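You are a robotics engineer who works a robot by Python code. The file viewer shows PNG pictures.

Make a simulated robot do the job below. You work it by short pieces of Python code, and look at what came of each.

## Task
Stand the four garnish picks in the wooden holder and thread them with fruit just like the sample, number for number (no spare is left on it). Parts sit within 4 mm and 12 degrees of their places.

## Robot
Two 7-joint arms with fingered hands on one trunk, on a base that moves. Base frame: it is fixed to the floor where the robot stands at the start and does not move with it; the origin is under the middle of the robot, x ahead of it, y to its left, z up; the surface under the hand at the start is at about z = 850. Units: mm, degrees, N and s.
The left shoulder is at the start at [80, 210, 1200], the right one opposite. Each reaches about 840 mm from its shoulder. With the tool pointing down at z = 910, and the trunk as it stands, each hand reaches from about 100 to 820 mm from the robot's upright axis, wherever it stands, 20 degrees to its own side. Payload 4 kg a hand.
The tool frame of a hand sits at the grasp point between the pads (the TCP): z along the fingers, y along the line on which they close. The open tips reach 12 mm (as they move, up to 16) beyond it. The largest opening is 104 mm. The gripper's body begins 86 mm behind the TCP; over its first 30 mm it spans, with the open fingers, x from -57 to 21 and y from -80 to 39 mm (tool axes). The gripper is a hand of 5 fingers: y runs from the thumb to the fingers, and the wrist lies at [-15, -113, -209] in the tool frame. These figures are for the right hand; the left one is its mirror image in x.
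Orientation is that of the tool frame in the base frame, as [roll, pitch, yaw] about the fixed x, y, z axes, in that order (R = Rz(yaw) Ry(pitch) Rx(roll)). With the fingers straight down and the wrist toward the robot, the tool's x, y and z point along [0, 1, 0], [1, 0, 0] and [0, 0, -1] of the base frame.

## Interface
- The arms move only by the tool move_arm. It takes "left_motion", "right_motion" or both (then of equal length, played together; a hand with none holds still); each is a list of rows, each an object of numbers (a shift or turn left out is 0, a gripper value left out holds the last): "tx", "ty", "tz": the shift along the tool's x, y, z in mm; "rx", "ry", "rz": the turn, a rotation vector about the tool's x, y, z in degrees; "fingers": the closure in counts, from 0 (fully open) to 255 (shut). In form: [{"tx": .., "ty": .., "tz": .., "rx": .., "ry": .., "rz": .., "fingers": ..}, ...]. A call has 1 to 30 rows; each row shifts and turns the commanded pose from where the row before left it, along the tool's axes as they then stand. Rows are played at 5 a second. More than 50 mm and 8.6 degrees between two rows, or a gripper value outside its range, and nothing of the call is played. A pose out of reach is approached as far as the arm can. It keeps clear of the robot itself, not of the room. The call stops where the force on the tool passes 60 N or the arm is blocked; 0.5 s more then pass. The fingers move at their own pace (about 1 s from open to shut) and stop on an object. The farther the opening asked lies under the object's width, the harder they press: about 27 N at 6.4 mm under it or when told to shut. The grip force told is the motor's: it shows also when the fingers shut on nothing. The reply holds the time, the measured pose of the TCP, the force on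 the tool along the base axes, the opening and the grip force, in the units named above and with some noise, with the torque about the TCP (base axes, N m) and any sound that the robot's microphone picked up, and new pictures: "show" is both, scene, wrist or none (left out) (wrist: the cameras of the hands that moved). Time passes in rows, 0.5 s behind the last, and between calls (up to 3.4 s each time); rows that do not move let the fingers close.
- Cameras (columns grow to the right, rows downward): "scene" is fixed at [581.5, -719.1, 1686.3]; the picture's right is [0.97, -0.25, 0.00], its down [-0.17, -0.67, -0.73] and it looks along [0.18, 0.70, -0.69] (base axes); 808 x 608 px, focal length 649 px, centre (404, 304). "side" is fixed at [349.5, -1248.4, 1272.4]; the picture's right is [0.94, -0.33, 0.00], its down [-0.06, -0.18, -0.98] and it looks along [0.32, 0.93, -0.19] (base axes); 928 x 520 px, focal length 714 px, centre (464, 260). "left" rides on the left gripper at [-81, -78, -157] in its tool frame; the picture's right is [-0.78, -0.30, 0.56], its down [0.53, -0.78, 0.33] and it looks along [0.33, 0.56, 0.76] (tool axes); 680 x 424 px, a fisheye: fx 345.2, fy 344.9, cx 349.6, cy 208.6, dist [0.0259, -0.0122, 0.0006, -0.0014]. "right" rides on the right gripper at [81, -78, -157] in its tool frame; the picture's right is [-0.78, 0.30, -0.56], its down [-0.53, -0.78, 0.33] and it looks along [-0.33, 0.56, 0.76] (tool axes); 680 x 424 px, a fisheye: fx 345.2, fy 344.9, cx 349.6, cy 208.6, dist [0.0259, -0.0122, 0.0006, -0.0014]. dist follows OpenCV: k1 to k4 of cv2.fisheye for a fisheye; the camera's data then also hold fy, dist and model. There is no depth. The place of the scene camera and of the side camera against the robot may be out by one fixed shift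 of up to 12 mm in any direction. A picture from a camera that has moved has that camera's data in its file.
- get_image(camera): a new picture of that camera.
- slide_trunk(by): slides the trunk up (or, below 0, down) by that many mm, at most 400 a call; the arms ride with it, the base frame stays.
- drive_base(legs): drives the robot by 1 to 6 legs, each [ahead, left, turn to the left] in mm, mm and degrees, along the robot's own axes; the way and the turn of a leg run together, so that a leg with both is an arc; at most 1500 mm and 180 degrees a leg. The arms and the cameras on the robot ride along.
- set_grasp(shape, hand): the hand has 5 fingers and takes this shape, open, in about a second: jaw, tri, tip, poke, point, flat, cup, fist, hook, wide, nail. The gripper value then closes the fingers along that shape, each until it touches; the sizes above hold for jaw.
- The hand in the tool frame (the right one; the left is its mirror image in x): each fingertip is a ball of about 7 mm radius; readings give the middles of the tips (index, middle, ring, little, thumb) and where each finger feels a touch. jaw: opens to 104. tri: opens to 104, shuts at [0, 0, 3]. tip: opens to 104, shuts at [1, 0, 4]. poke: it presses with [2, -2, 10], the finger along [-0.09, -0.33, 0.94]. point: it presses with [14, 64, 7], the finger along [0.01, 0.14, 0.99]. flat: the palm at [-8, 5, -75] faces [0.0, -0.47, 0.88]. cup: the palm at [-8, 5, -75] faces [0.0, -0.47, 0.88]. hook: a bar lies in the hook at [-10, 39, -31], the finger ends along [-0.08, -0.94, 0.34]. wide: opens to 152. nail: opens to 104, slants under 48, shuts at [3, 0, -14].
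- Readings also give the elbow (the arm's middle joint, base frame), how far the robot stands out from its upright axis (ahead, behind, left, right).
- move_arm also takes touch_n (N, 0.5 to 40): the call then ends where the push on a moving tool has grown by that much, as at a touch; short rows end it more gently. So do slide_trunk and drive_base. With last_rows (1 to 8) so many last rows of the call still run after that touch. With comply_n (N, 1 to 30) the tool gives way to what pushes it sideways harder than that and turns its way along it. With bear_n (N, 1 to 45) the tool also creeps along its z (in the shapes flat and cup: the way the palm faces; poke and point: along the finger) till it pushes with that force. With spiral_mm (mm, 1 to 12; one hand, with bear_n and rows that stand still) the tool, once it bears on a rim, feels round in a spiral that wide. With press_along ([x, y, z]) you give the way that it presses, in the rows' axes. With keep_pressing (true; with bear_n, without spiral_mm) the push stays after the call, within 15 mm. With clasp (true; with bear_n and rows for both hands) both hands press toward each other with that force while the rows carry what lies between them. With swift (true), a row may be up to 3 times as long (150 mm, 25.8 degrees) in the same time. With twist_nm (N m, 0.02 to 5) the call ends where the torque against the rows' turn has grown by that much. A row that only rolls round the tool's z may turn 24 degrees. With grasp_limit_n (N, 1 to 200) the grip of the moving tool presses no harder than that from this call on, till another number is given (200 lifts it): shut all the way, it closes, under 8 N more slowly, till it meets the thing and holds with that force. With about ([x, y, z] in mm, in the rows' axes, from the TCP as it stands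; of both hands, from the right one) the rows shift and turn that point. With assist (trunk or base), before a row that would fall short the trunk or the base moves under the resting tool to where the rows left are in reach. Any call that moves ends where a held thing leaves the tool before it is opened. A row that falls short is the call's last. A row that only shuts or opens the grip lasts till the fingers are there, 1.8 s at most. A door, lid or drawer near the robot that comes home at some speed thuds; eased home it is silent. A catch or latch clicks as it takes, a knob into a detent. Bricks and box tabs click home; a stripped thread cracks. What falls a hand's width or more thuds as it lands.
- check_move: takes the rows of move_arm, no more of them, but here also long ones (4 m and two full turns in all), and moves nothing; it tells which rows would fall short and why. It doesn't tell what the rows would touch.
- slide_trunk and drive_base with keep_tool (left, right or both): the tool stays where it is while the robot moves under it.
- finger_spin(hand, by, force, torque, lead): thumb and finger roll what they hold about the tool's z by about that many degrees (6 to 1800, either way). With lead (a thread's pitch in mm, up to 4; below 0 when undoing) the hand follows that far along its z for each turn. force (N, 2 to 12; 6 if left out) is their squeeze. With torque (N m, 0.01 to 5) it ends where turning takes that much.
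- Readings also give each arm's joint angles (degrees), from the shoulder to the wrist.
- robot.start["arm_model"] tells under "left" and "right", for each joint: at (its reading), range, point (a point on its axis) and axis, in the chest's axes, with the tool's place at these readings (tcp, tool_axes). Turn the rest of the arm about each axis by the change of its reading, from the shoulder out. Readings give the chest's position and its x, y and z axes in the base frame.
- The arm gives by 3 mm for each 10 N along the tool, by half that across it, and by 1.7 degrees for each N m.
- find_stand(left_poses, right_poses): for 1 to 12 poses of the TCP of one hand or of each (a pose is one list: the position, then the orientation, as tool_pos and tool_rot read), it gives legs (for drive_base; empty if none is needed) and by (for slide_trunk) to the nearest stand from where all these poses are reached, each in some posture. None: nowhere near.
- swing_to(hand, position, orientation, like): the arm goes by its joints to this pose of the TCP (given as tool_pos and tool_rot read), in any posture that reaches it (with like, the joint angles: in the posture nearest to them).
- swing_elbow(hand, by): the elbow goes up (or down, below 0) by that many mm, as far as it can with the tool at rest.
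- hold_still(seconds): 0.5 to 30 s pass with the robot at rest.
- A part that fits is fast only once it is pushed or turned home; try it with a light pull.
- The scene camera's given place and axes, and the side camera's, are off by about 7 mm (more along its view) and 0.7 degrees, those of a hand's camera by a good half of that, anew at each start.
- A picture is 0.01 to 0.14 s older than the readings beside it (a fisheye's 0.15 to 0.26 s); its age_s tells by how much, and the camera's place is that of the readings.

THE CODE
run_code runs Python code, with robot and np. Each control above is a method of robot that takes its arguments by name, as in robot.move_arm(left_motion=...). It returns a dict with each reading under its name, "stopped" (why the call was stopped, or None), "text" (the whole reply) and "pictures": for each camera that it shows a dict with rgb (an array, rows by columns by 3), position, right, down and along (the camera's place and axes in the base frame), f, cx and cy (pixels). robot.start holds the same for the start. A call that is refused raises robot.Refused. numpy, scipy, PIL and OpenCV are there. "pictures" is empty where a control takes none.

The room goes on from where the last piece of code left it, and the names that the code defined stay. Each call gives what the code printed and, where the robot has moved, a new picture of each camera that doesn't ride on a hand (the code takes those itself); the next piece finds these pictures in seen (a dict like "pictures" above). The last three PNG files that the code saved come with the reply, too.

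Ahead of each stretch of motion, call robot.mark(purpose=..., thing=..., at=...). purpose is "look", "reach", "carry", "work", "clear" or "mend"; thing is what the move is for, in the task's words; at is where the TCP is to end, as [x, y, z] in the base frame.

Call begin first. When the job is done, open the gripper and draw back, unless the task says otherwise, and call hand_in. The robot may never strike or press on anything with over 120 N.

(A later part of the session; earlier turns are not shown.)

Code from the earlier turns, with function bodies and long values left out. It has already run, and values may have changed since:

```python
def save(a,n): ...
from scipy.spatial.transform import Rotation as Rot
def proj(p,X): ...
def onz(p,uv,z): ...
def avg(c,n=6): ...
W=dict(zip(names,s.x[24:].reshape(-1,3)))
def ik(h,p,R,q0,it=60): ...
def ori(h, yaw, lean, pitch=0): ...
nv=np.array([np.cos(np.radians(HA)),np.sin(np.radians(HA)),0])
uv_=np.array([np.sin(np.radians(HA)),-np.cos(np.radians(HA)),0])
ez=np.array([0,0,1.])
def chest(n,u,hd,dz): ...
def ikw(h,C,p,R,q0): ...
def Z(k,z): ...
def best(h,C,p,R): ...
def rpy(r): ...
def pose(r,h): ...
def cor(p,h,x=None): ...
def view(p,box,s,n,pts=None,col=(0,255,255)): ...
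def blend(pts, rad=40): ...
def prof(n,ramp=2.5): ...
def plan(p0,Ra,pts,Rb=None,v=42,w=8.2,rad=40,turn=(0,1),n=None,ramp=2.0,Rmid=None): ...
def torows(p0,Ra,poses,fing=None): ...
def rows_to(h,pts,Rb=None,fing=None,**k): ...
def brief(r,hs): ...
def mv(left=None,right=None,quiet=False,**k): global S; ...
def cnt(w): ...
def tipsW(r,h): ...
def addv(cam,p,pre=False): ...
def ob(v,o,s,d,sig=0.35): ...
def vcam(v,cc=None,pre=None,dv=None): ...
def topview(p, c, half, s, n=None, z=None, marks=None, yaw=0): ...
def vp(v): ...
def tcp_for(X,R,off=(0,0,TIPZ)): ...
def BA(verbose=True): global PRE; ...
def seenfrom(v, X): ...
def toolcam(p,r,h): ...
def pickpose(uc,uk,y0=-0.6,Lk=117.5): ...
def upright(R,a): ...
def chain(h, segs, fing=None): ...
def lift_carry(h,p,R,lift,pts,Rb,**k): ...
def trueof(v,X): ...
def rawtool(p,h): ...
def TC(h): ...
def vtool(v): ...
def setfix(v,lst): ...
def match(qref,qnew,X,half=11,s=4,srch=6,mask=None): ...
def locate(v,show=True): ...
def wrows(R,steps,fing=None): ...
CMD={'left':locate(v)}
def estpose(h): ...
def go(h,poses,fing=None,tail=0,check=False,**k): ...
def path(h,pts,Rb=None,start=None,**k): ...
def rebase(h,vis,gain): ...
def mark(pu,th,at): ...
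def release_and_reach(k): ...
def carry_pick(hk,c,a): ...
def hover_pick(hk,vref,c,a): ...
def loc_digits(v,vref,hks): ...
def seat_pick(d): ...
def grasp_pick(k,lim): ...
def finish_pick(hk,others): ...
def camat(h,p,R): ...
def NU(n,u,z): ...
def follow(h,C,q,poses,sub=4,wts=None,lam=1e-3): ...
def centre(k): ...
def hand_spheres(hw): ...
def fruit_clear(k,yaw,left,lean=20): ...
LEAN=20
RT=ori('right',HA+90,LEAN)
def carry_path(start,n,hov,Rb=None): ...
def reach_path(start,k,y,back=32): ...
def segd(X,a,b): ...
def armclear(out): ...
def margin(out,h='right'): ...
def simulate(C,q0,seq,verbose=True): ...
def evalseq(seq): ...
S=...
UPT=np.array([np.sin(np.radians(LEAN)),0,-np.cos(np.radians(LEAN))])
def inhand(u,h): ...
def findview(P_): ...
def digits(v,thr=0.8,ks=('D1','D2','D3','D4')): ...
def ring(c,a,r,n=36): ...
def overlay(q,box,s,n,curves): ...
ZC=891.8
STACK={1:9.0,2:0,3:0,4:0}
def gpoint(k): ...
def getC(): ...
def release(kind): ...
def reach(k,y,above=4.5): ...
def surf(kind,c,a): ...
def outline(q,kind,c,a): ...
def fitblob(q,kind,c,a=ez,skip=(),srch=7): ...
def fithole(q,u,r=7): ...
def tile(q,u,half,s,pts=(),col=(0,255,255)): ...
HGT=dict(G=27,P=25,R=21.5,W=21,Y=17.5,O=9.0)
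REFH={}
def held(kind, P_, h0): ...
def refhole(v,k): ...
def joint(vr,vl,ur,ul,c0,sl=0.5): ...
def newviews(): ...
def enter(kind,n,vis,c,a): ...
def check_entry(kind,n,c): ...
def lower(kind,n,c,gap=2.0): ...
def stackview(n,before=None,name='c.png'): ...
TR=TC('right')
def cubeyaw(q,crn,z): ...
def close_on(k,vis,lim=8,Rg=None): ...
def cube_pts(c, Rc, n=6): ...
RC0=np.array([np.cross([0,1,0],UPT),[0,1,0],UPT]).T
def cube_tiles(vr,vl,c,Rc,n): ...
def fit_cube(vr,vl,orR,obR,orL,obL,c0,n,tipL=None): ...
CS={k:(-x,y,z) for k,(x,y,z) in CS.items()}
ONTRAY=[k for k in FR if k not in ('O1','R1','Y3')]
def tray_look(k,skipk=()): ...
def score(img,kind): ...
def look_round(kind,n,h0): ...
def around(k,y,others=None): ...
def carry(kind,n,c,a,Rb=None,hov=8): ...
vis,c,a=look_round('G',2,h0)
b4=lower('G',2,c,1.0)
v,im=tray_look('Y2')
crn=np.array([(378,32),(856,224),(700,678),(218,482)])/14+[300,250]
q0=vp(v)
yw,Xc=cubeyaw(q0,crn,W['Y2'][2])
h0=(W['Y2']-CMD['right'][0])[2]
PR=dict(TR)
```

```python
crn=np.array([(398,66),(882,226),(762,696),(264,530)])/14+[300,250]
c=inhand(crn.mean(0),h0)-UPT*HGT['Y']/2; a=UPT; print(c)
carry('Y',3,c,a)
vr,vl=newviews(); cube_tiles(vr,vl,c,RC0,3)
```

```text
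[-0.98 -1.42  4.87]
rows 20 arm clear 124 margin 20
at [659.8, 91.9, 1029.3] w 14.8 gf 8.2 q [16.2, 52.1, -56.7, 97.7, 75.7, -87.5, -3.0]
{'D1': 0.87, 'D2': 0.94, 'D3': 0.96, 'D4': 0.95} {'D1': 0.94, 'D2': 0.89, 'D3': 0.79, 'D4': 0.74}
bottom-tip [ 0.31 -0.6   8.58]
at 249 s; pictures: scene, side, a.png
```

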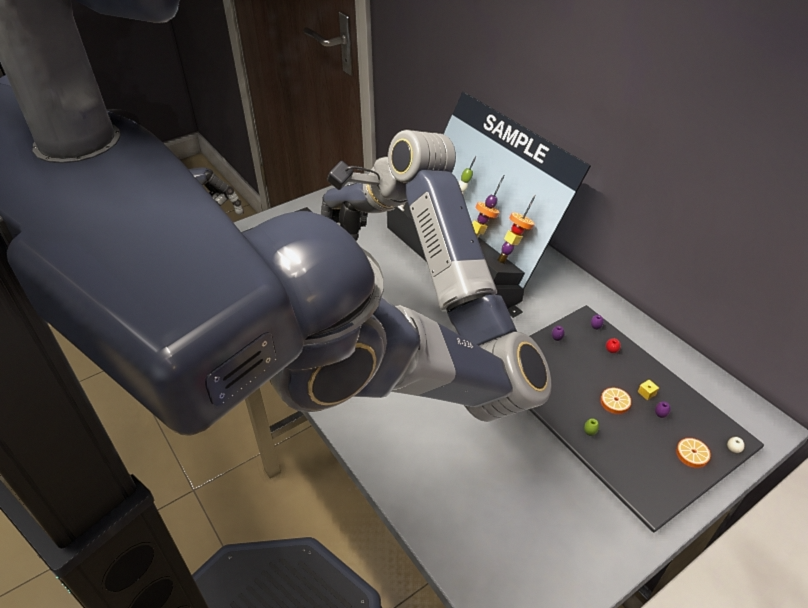

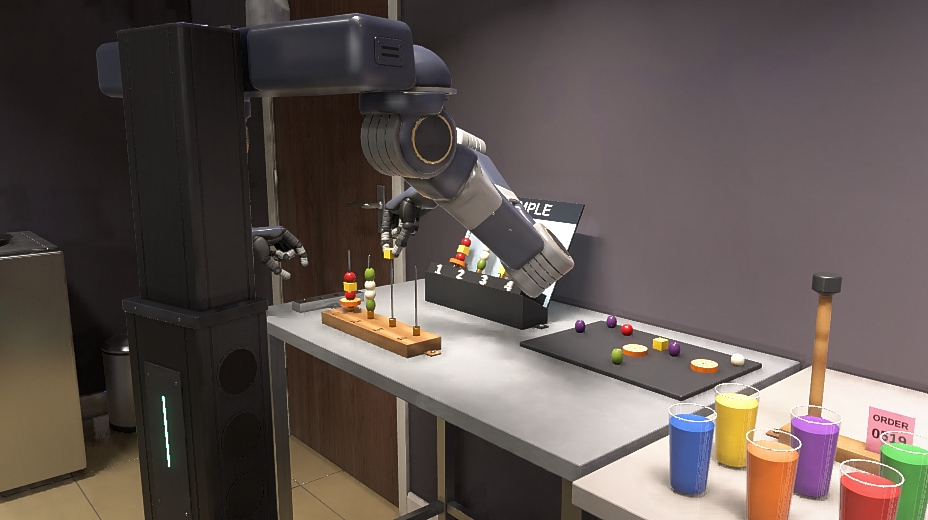

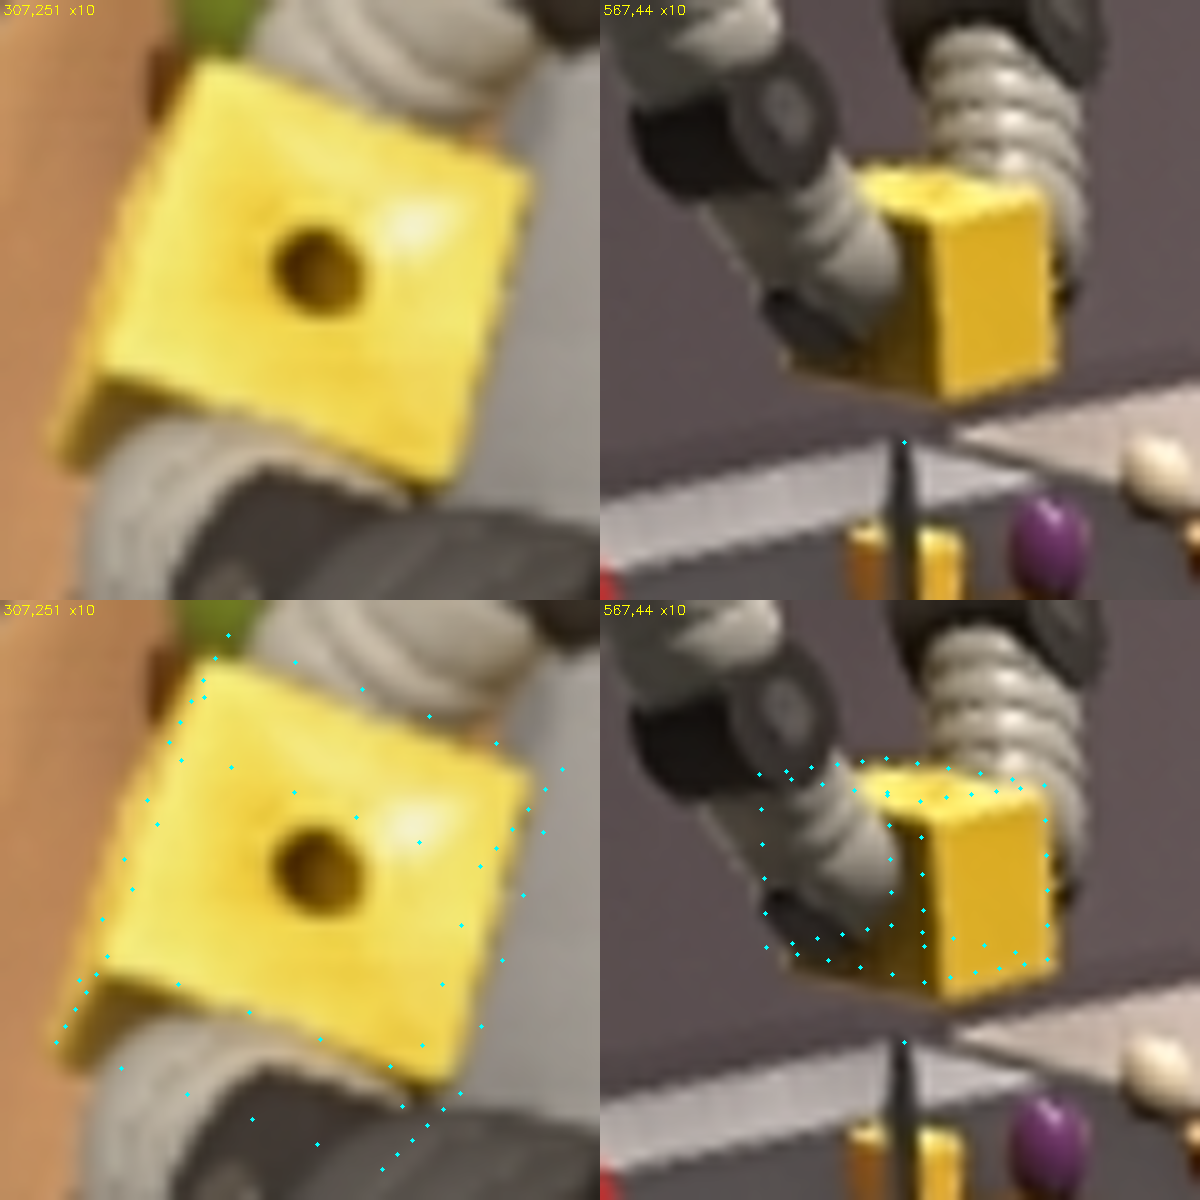

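```python
print(CS)
obR=dict(A=(200,56),B=(534,172),C=(452,492),D=(100,372),d=(48,455),H=(318,273))
obL=dict(A=(932,222),a=(946,406),D=(1046,194),d=(1060,372),b=(788,368))
vis,c,a,Rc=fit_cube(vr,vl,(307,251),obR,(567,44),obL,c,3); print(c,a,np.degrees(np.arccos(a@UPT)))
cube_tiles(vr,vl,c,Rc,3)
```

```text
{'A': (-1, 1, 1), 'B': (1, 1, 1), 'C': (1, -1, 1), 'D': (-1, -1, 1), 'a': (-1, 1, -1), 'd': (-1, -1, -1), 'b': (1, 1, -1), 'c': (1, -1, -1), 'H': (0, 0, 0.9)}
res 1.2 size [19.63 16.59] rot [-1.87  0.42  2.58] yaw vs holder 2.691301929782128 bottom-tip [-0.3  -1.61  7.01]
[-0.81 -1.85  6.55] [ 0.33  0.03 -0.94] 1.935267451431954
bottom-tip [-0.3  -1.61  7.01]
at 249 s; pictures: a.png
```

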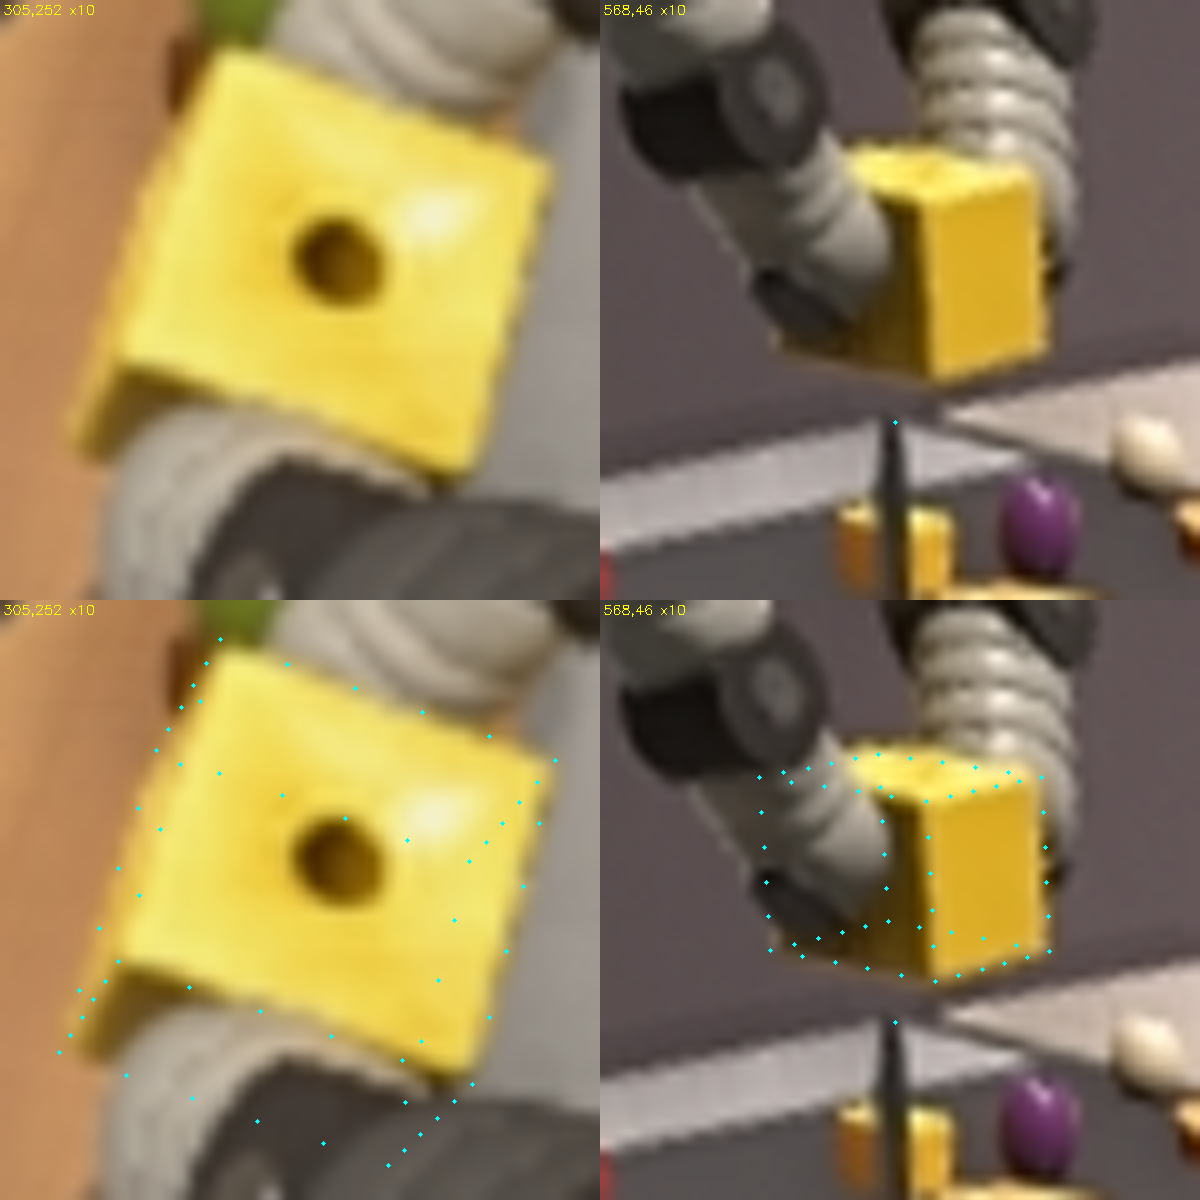

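```python
enter('Y',3,vis,c,a)
d=check_entry('Y',3,c)
```

```text
vis-cmd [ 0.29 -0.62  0.52] [-0.16  0.07 -0.02]
entered: F [-0.7, 0.7, -1.0] w 14.8 gf 8.7
at 251 s; pictures: scene, side, b.png
```

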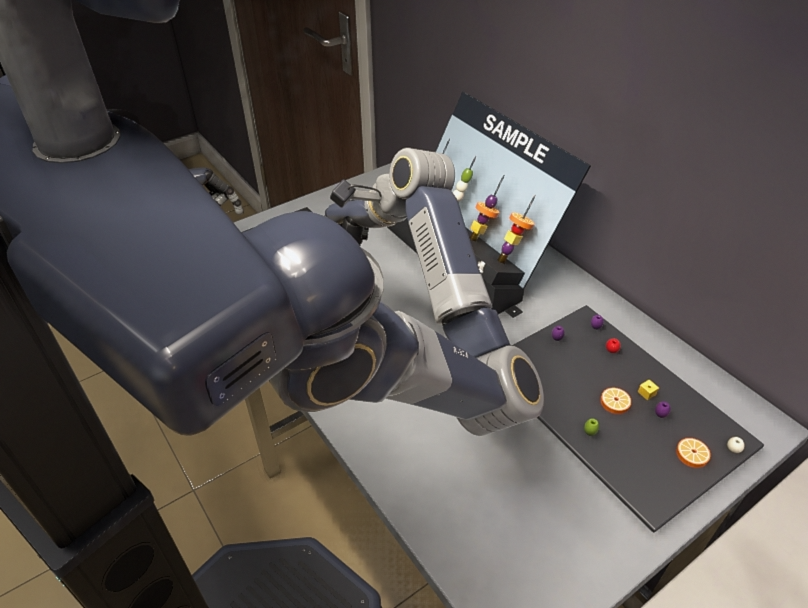

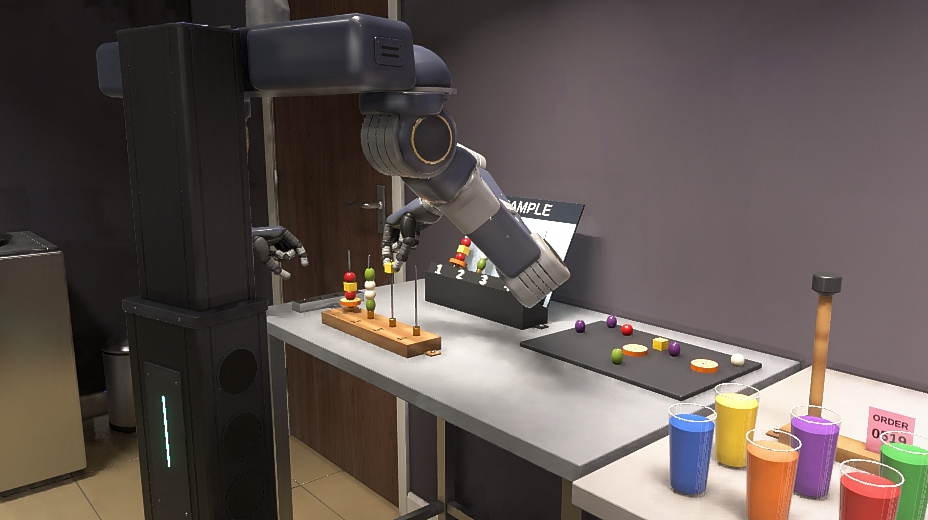

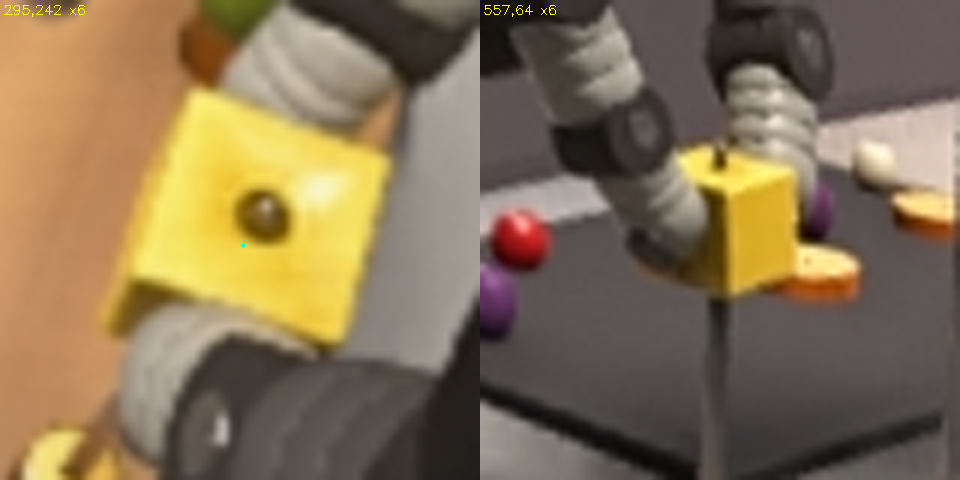

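```python
def lower(kind,n,c,gap=2.0,dyaw=0):
    p,R=CMD['right']; Cn=W['C%d'%n]; K=W['K%d'%n]
    R2=Rot.from_euler('z',dyaw,degrees=True).as_matrix()@R
    z=ZC+STACK[n]+HGT[kind]/2+gap; f=(z-ZC)/(K[2]-ZC); tgt=np.r_[Cn[:2]*(1-f)+K[:2]*f,z]-R@c
    if p[2]-tgt[2]>1:
        ps=path('right',[tgt],v=16,ramp=3); out=[]
        for pp,RR in ps:
            t=(p[2]-pp[2])/(p[2]-tgt[2]); Rn=Rot.from_euler('z',dyaw*t,degrees=True).as_matrix()@RR; out.append((pp+RR@c-Rn@c,Rn))
        go('right',out,quiet=True)
    STACK[n]+=HGT[kind]
    print('lowered: F',S['right_force'],'gf',S['right_finger_force'],S['right_tool_pos'])
    return avg('left',2)
b4=lower('Y',3,c,0.0,-2.5)
release('Y')
g,Rg=reach('P1',45)
stackview(3,b4)
v,im=tray_look('P1'); save(im,'a.png')
```

```text
lowered: F [0.0, 0.5, 1.4] gf 8.1 [660.2, 93.5, 907.7]
released: w 31.4 gf 0.1
rows 16 arm clear 131 margin 27 elbow z 997
at [1014.2, -22.3, 880.6] q [48.7, 38.7, -51.3, 73.9, 52.5, -64.3, -4.3] F [0.3, 0.6, 0.0] w 31.4
dv [-0.57  0.95 -0.02  0.05  0.03  0.02] {'P1': 0.1}
{'P1': [-0.34, 0.14]}
target in tool [-1.07  1.56  4.72]
at 259 s; pictures: scene, side, c.png, a.png
```

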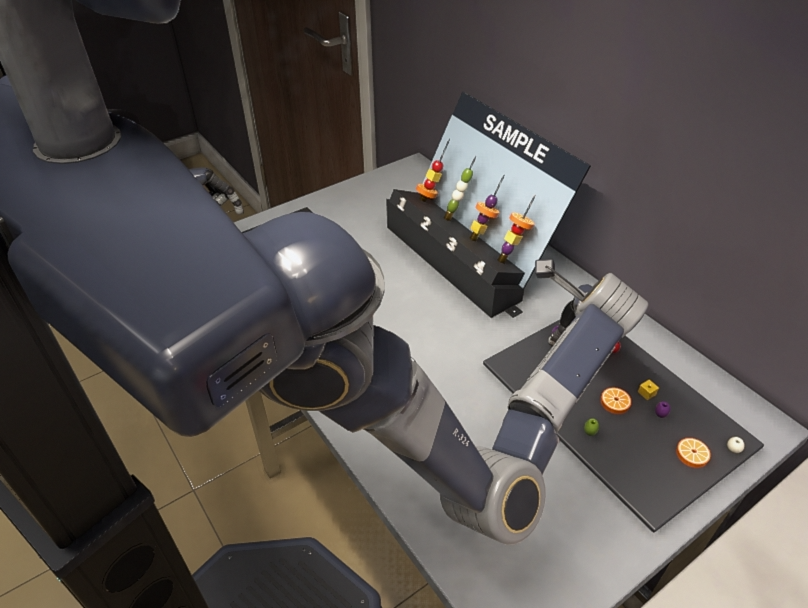

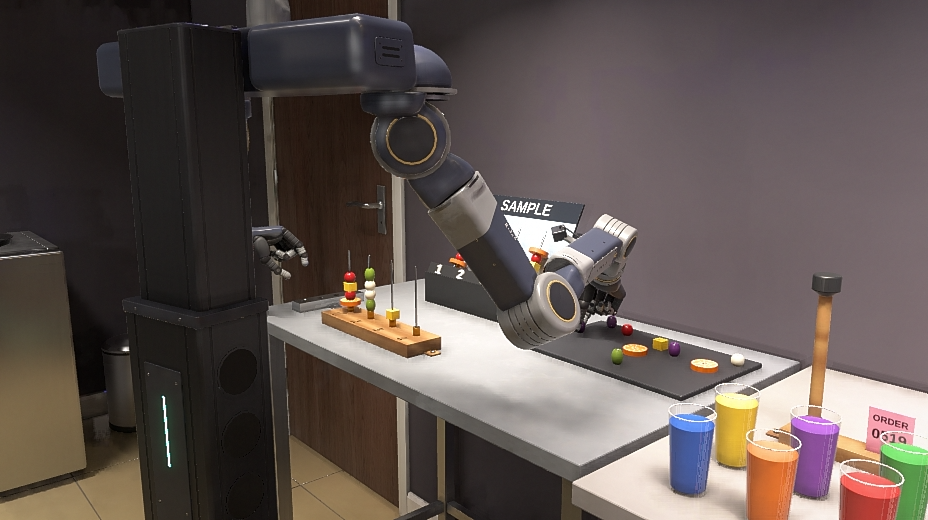

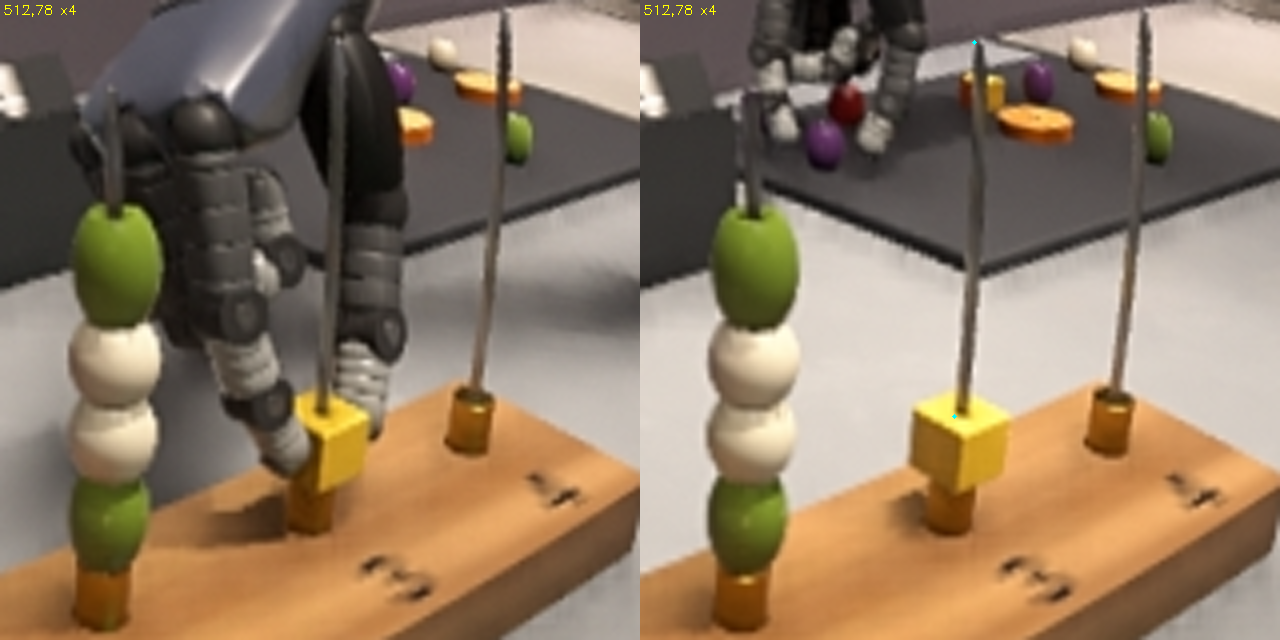

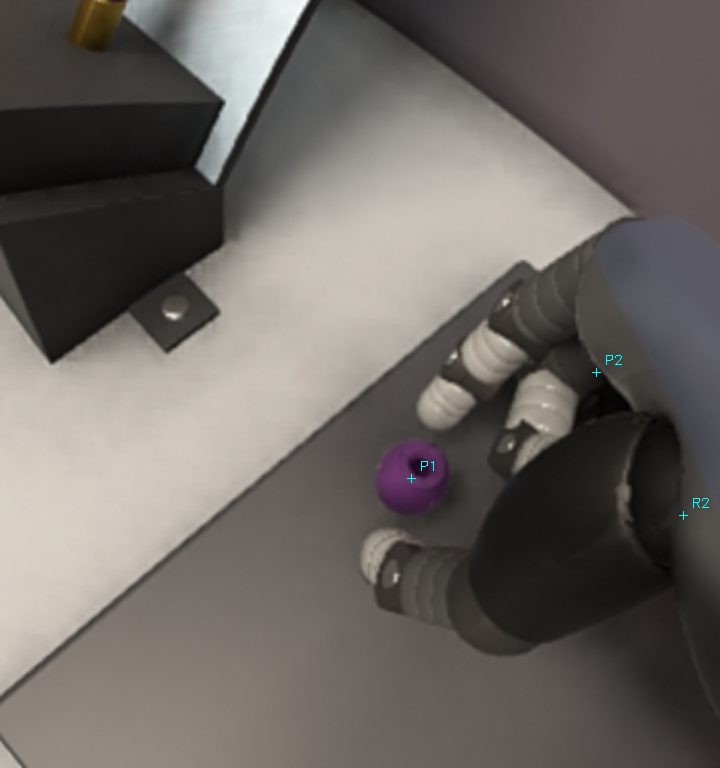

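```python
REFH['P']=refhole(v,'P1')
close_on('P1',vtool(v))
h0=(W['P1']-CMD['right'][0])[2]; print('h0',h0)
c,a,t1=held('P',avg('right',4),h0); ONTRAY.remove('P1'); save(t1,'a.png')
print([k for k in W])
```

```text
hole height 9.9 side [0.27 0.19]
vis-cmd [-0.67 -1.52  0.3 ] [-0.05  0.05  0.02]
grip w 17.0 gf 7.4 touch [[-0.9, 8.0, 4.1], None, None, None, [0.7, -11.6, 2.8]] F [0.2, 0.7, -0.6]
h0 -3.270564974075114
held c [-0.85 -2.81  3.17] tilt 1.9 a [ 0.31  0.   -0.95] ds -0.96 res 0.21
['B1', 'B4', 'Ca', 'Cb', 'Cc', 'Cd', 'F4', 'G1', 'G2', 'G3', 'H1', 'H2', 'H3', 'H4', 'Ka', 'Kb', 'Kc', 'Kd', 'N1', 'N1b', 'N4', 'N4b', 'O1', 'O2', 'O3', 'P1', 'P2', 'P3', 'R1', 'R2', 'R3', 'S4', 'Sg1', 'Sg2', 'Sg4', 'T1', 'T2', 'T3', 'T4', 'W1', 'W2', 'W3', 'Y1', 'Y2', 'Y3', 's1', 's2', 's3', 's4', 'F1', 'F4b', 'C4', 'K4', 'C3', 'K3', 'C2', 'K2', 'D1', 'D2', 'D3', 'D4', 'C1', 'K1', 'held0']
at 261 s; pictures: scene, side, a.png
```

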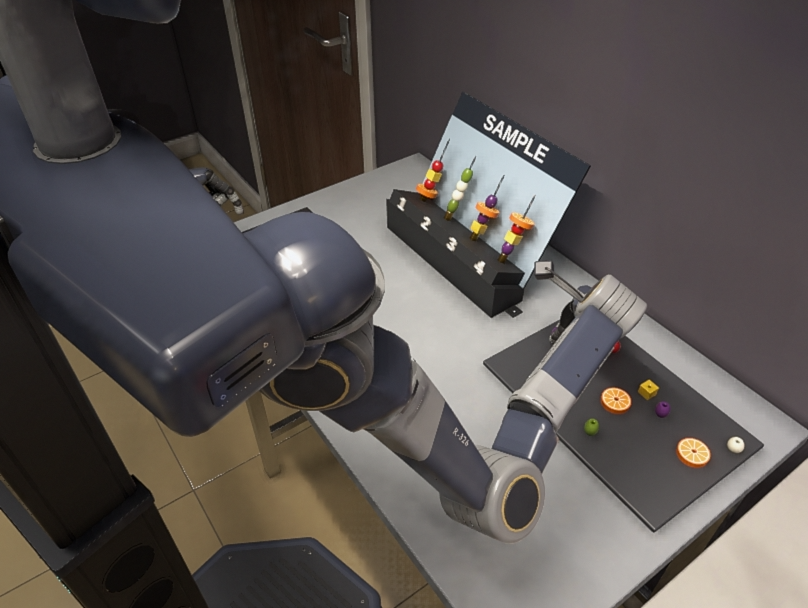

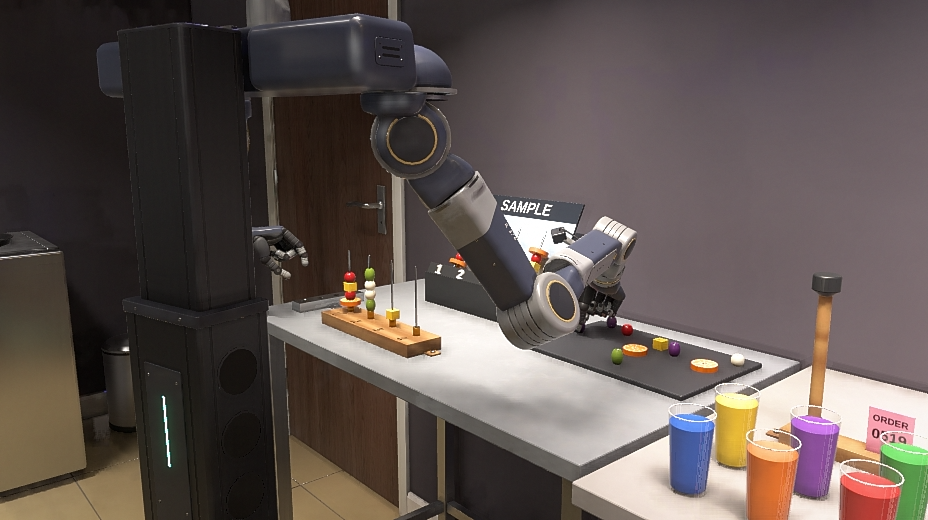

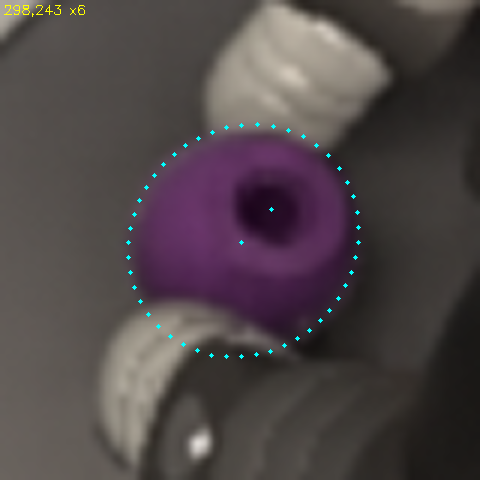

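```python
for k in ['B1','B4','F1','F4','F4b','N4','N4b','S4','Sg1','Sg2','Sg4','s1','s4','T1','T2','T3','T4']: print(k,round(W[k]@nv),round(W[k]@uv_),round(W[k][2]))
p,R=CMD['right']; K=W['K3']; end=K+ez*8-RT@(c-a*12)
ps=plan(p+ez*12,R,[p+ez*65,end+nv*55+uv_*45+ez*14,end],RT,rad=60,turn=(0.05,0.88),ramp=3,v=45)
nu=lambda X:(round(X@nv),round(X@uv_),round(X[2]))
for pp,RR in ps: print(nu(pp),'cam',nu(pp+RR@np.array([81,-78,-157])),'knuckle',nu(pp+RR@np.array([-50,45,-50])),nu(pp+RR@np.array([10,45,-50])),'body',nu(pp+RR@np.array([-57,39,-100])))
```

```text
B1 882 -46 851
B4 882 283 851
F1 675 -35 876
F4 675 274 876
F4b 676 273 851
N4 596 274 876
N4b 596 274 851
S4 646 286 856
Sg1 1064 -46 1097
Sg2 1042 -46 1055
Sg4 1068 283 1096
s1 972 1 989
s4 950 79 950
T1 801 357 859
T2 1037 362 859
T3 1030 720 859
T4 792 713 859
(936, 392, 895) cam (855, 402, 1070) knuckle (1003, 433, 925) (980, 381, 945) body (1006, 457, 969)
(932, 389, 916) cam (852, 402, 1091) knuckle (1000, 428, 946) (977, 377, 966) body (1005, 452, 990)
(916, 376, 944) cam (838, 397, 1119) knuckle (988, 407, 974) (958, 359, 995) body (995, 430, 1019)
(886, 351, 963) cam (812, 384, 1138) knuckle (962, 372, 993) (926, 329, 1013) body (972, 394, 1037)
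(855, 326, 977) cam (785, 368, 1152) knuckle (932, 336, 1007) (891, 297, 1027) body (946, 356, 1051)
(823, 300, 991) cam (761, 351, 1166) knuckle (901, 299, 1021) (855, 267, 1041) body (918, 317, 1065)
(792, 274, 1005) cam (737, 334, 1180) knuckle (869, 262, 1034) (819, 237, 1055) body (888, 278, 1079)
(760, 248, 1018) cam (714, 315, 1194) knuckle (835, 226, 1048) (782, 208, 1069) body (856, 239, 1093)
(728, 222, 1031) cam (692, 295, 1207) knuckle (800, 190, 1061) (744, 179, 1082) body (822, 200, 1106)
(695, 195, 1037) cam (670, 272, 1212) knuckle (761, 153, 1067) (705, 151, 1088) body (785, 160, 1112)
(668, 173, 1036) cam (645, 251, 1211) knuckle (732, 128, 1065) (675, 128, 1086) body (756, 134, 1110)
(651, 159, 1032) cam (629, 237, 1207) knuckle (715, 114, 1062) (659, 114, 1082) body (739, 120, 1106)
(646, 155, 1031) cam (623, 233, 1206) knuckle (710, 110, 1061) (654, 110, 1081) body (734, 116, 1105)
at 261 s; pictures: none, as the robot has not moved
```

```python
carry('P',3,c,a)
vis,c,a=look_round('P',3,h0)
```

```text
rows 15 arm clear 137 margin 25
at [659.1, 94.7, 1030.5] w 15.9 gf 7.8 q [16.0, 52.7, -57.0, 97.2, 76.1, -86.7, -3.0]
{'D1': 0.85, 'D2': 0.95, 'D3': 0.96, 'D4': 0.95} {'D1': 0.94, 'D2': 0.89, 'D3': 0.79, 'D4': 0.74}
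held c [-0.32 -1.24  3.37] tilt 4.2 a [ 0.29  0.04 -0.96] ds -0.95 res 0.12
joint max res 0.7 dvR [ 0.09 -0.28 -0.57]
bottom-tip [0.66 1.97 7.57] c [-0.48 -1.09  3.68] left ds/res -0.93 0.31
at 265 s; pictures: scene, side, a.png
```

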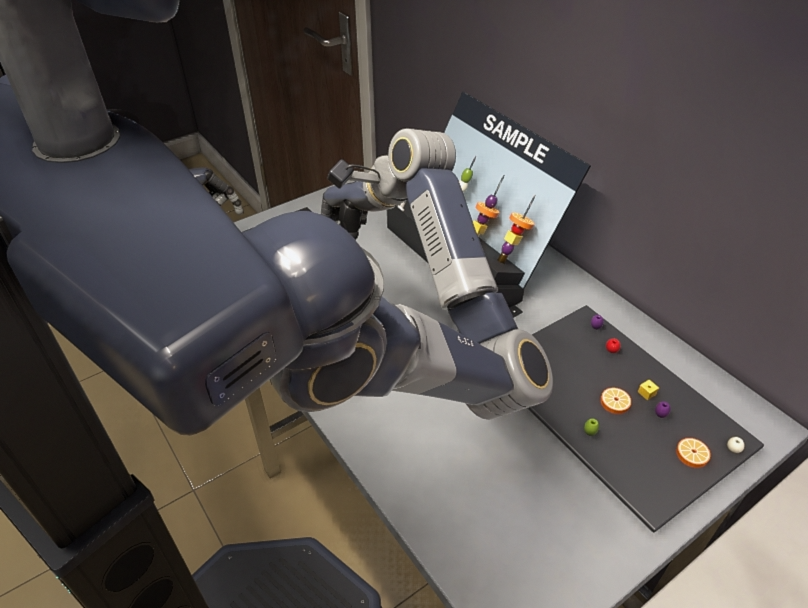

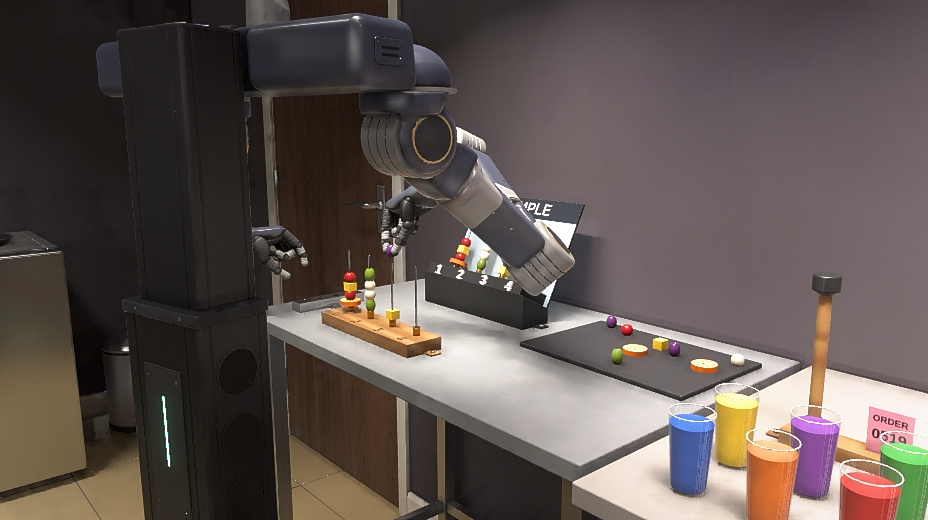

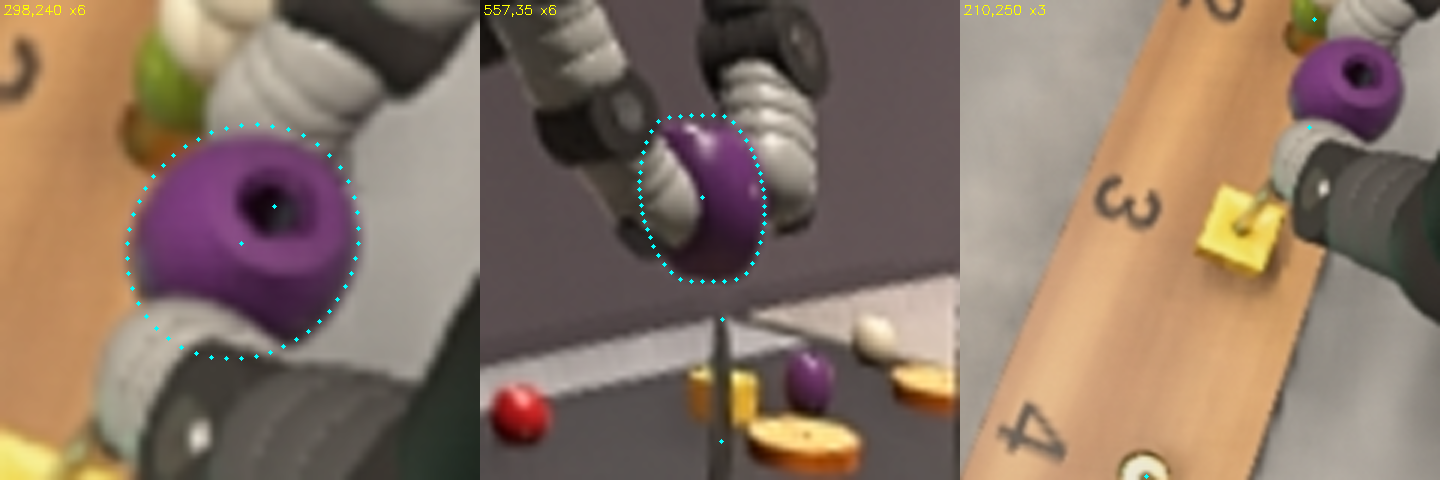

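```python
a=a+UPT*0.4; a/=np.linalg.norm(a)
enter('P',3,vis,c,a)
d=check_entry('P',3,c)
```

```text
vis-cmd [ 1.92  1.1  -0.1 ] [ 0.09  0.06 -0.19]
entered: F [-0.6, -0.2, -0.8] w 14.4 gf 7.9
moved in hand px 0.8 0.14
at 267 s; pictures: scene, side, b.png
```

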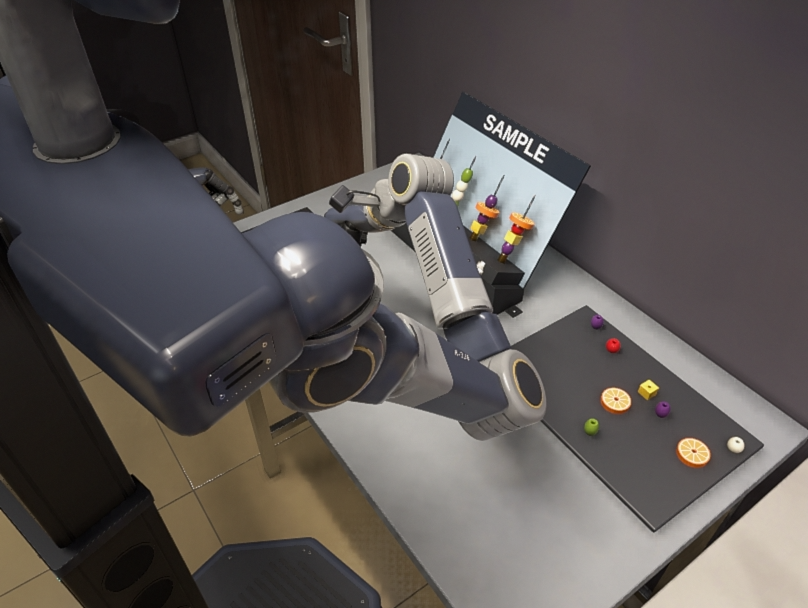

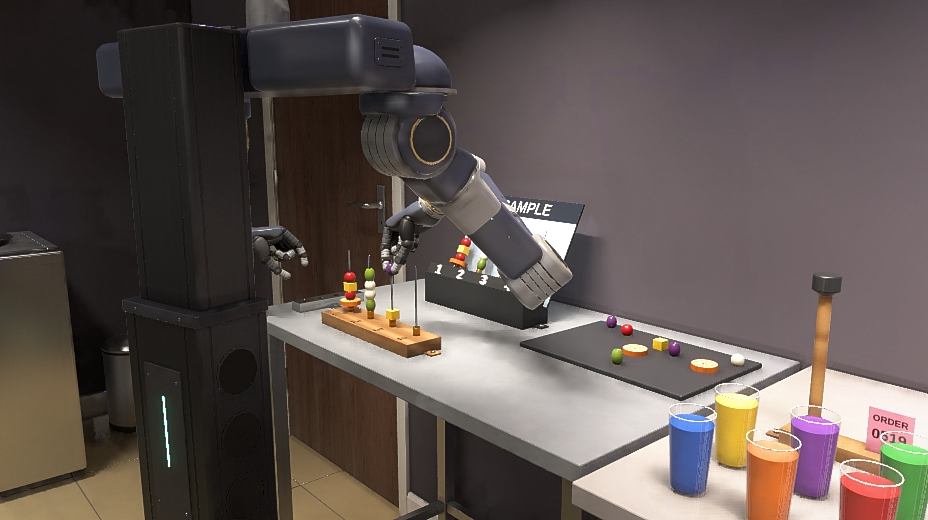

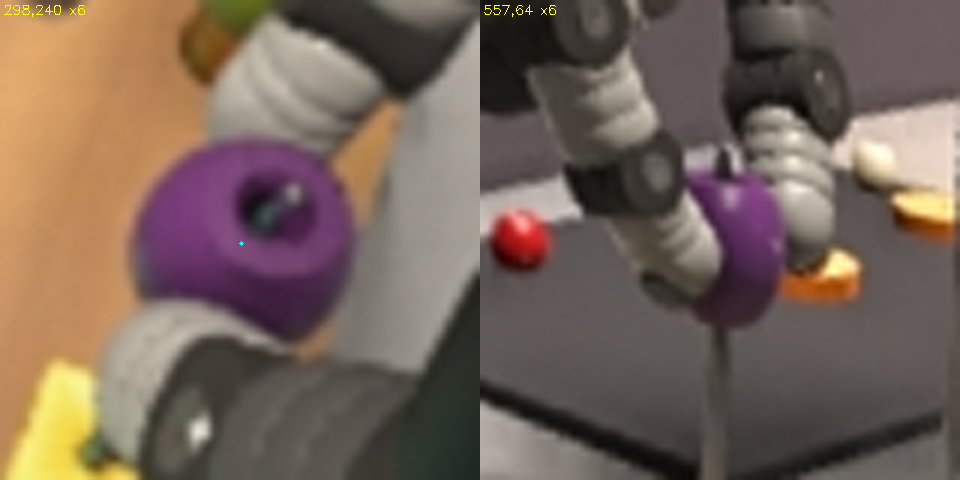

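```python
b4=lower('P',3,c,0.8)
release('P')
g,Rg=reach('O3',30,6)
stackview(3,b4)
v,im=tray_look('O3'); save(im,'a.png')
PR=dict(TR); PR['rgb']=v['img']; save(view(PR,(275,220,405,350),7,None,{}),'b.png')
```

```text
lowered: F [0.3, -1.1, 1.6] gf 7.8 [660.0, 91.7, 926.2]
released: w 34.6 gf 0.0
rows 19 arm clear 145 margin 23 elbow z 1004
at [1109.5, -283.6, 877.4] q [70.4, 46.1, -41.4, 57.4, 62.2, -72.3, -26.7] F [0.4, -0.1, 0.5] w 59.0
dv [ 0.8   0.25 -0.35 -0.13  0.06 -0.1 ] {'G3': 0.3, 'P2': 0.2, 'P3': 0.4, 'R2': 0.1, 'O2': 0.8, 'O3': 0.2}
{}
target in tool [-2.96  1.67  4.7 ]
at 275 s; pictures: scene, side, c.png, a.png, b.png
```

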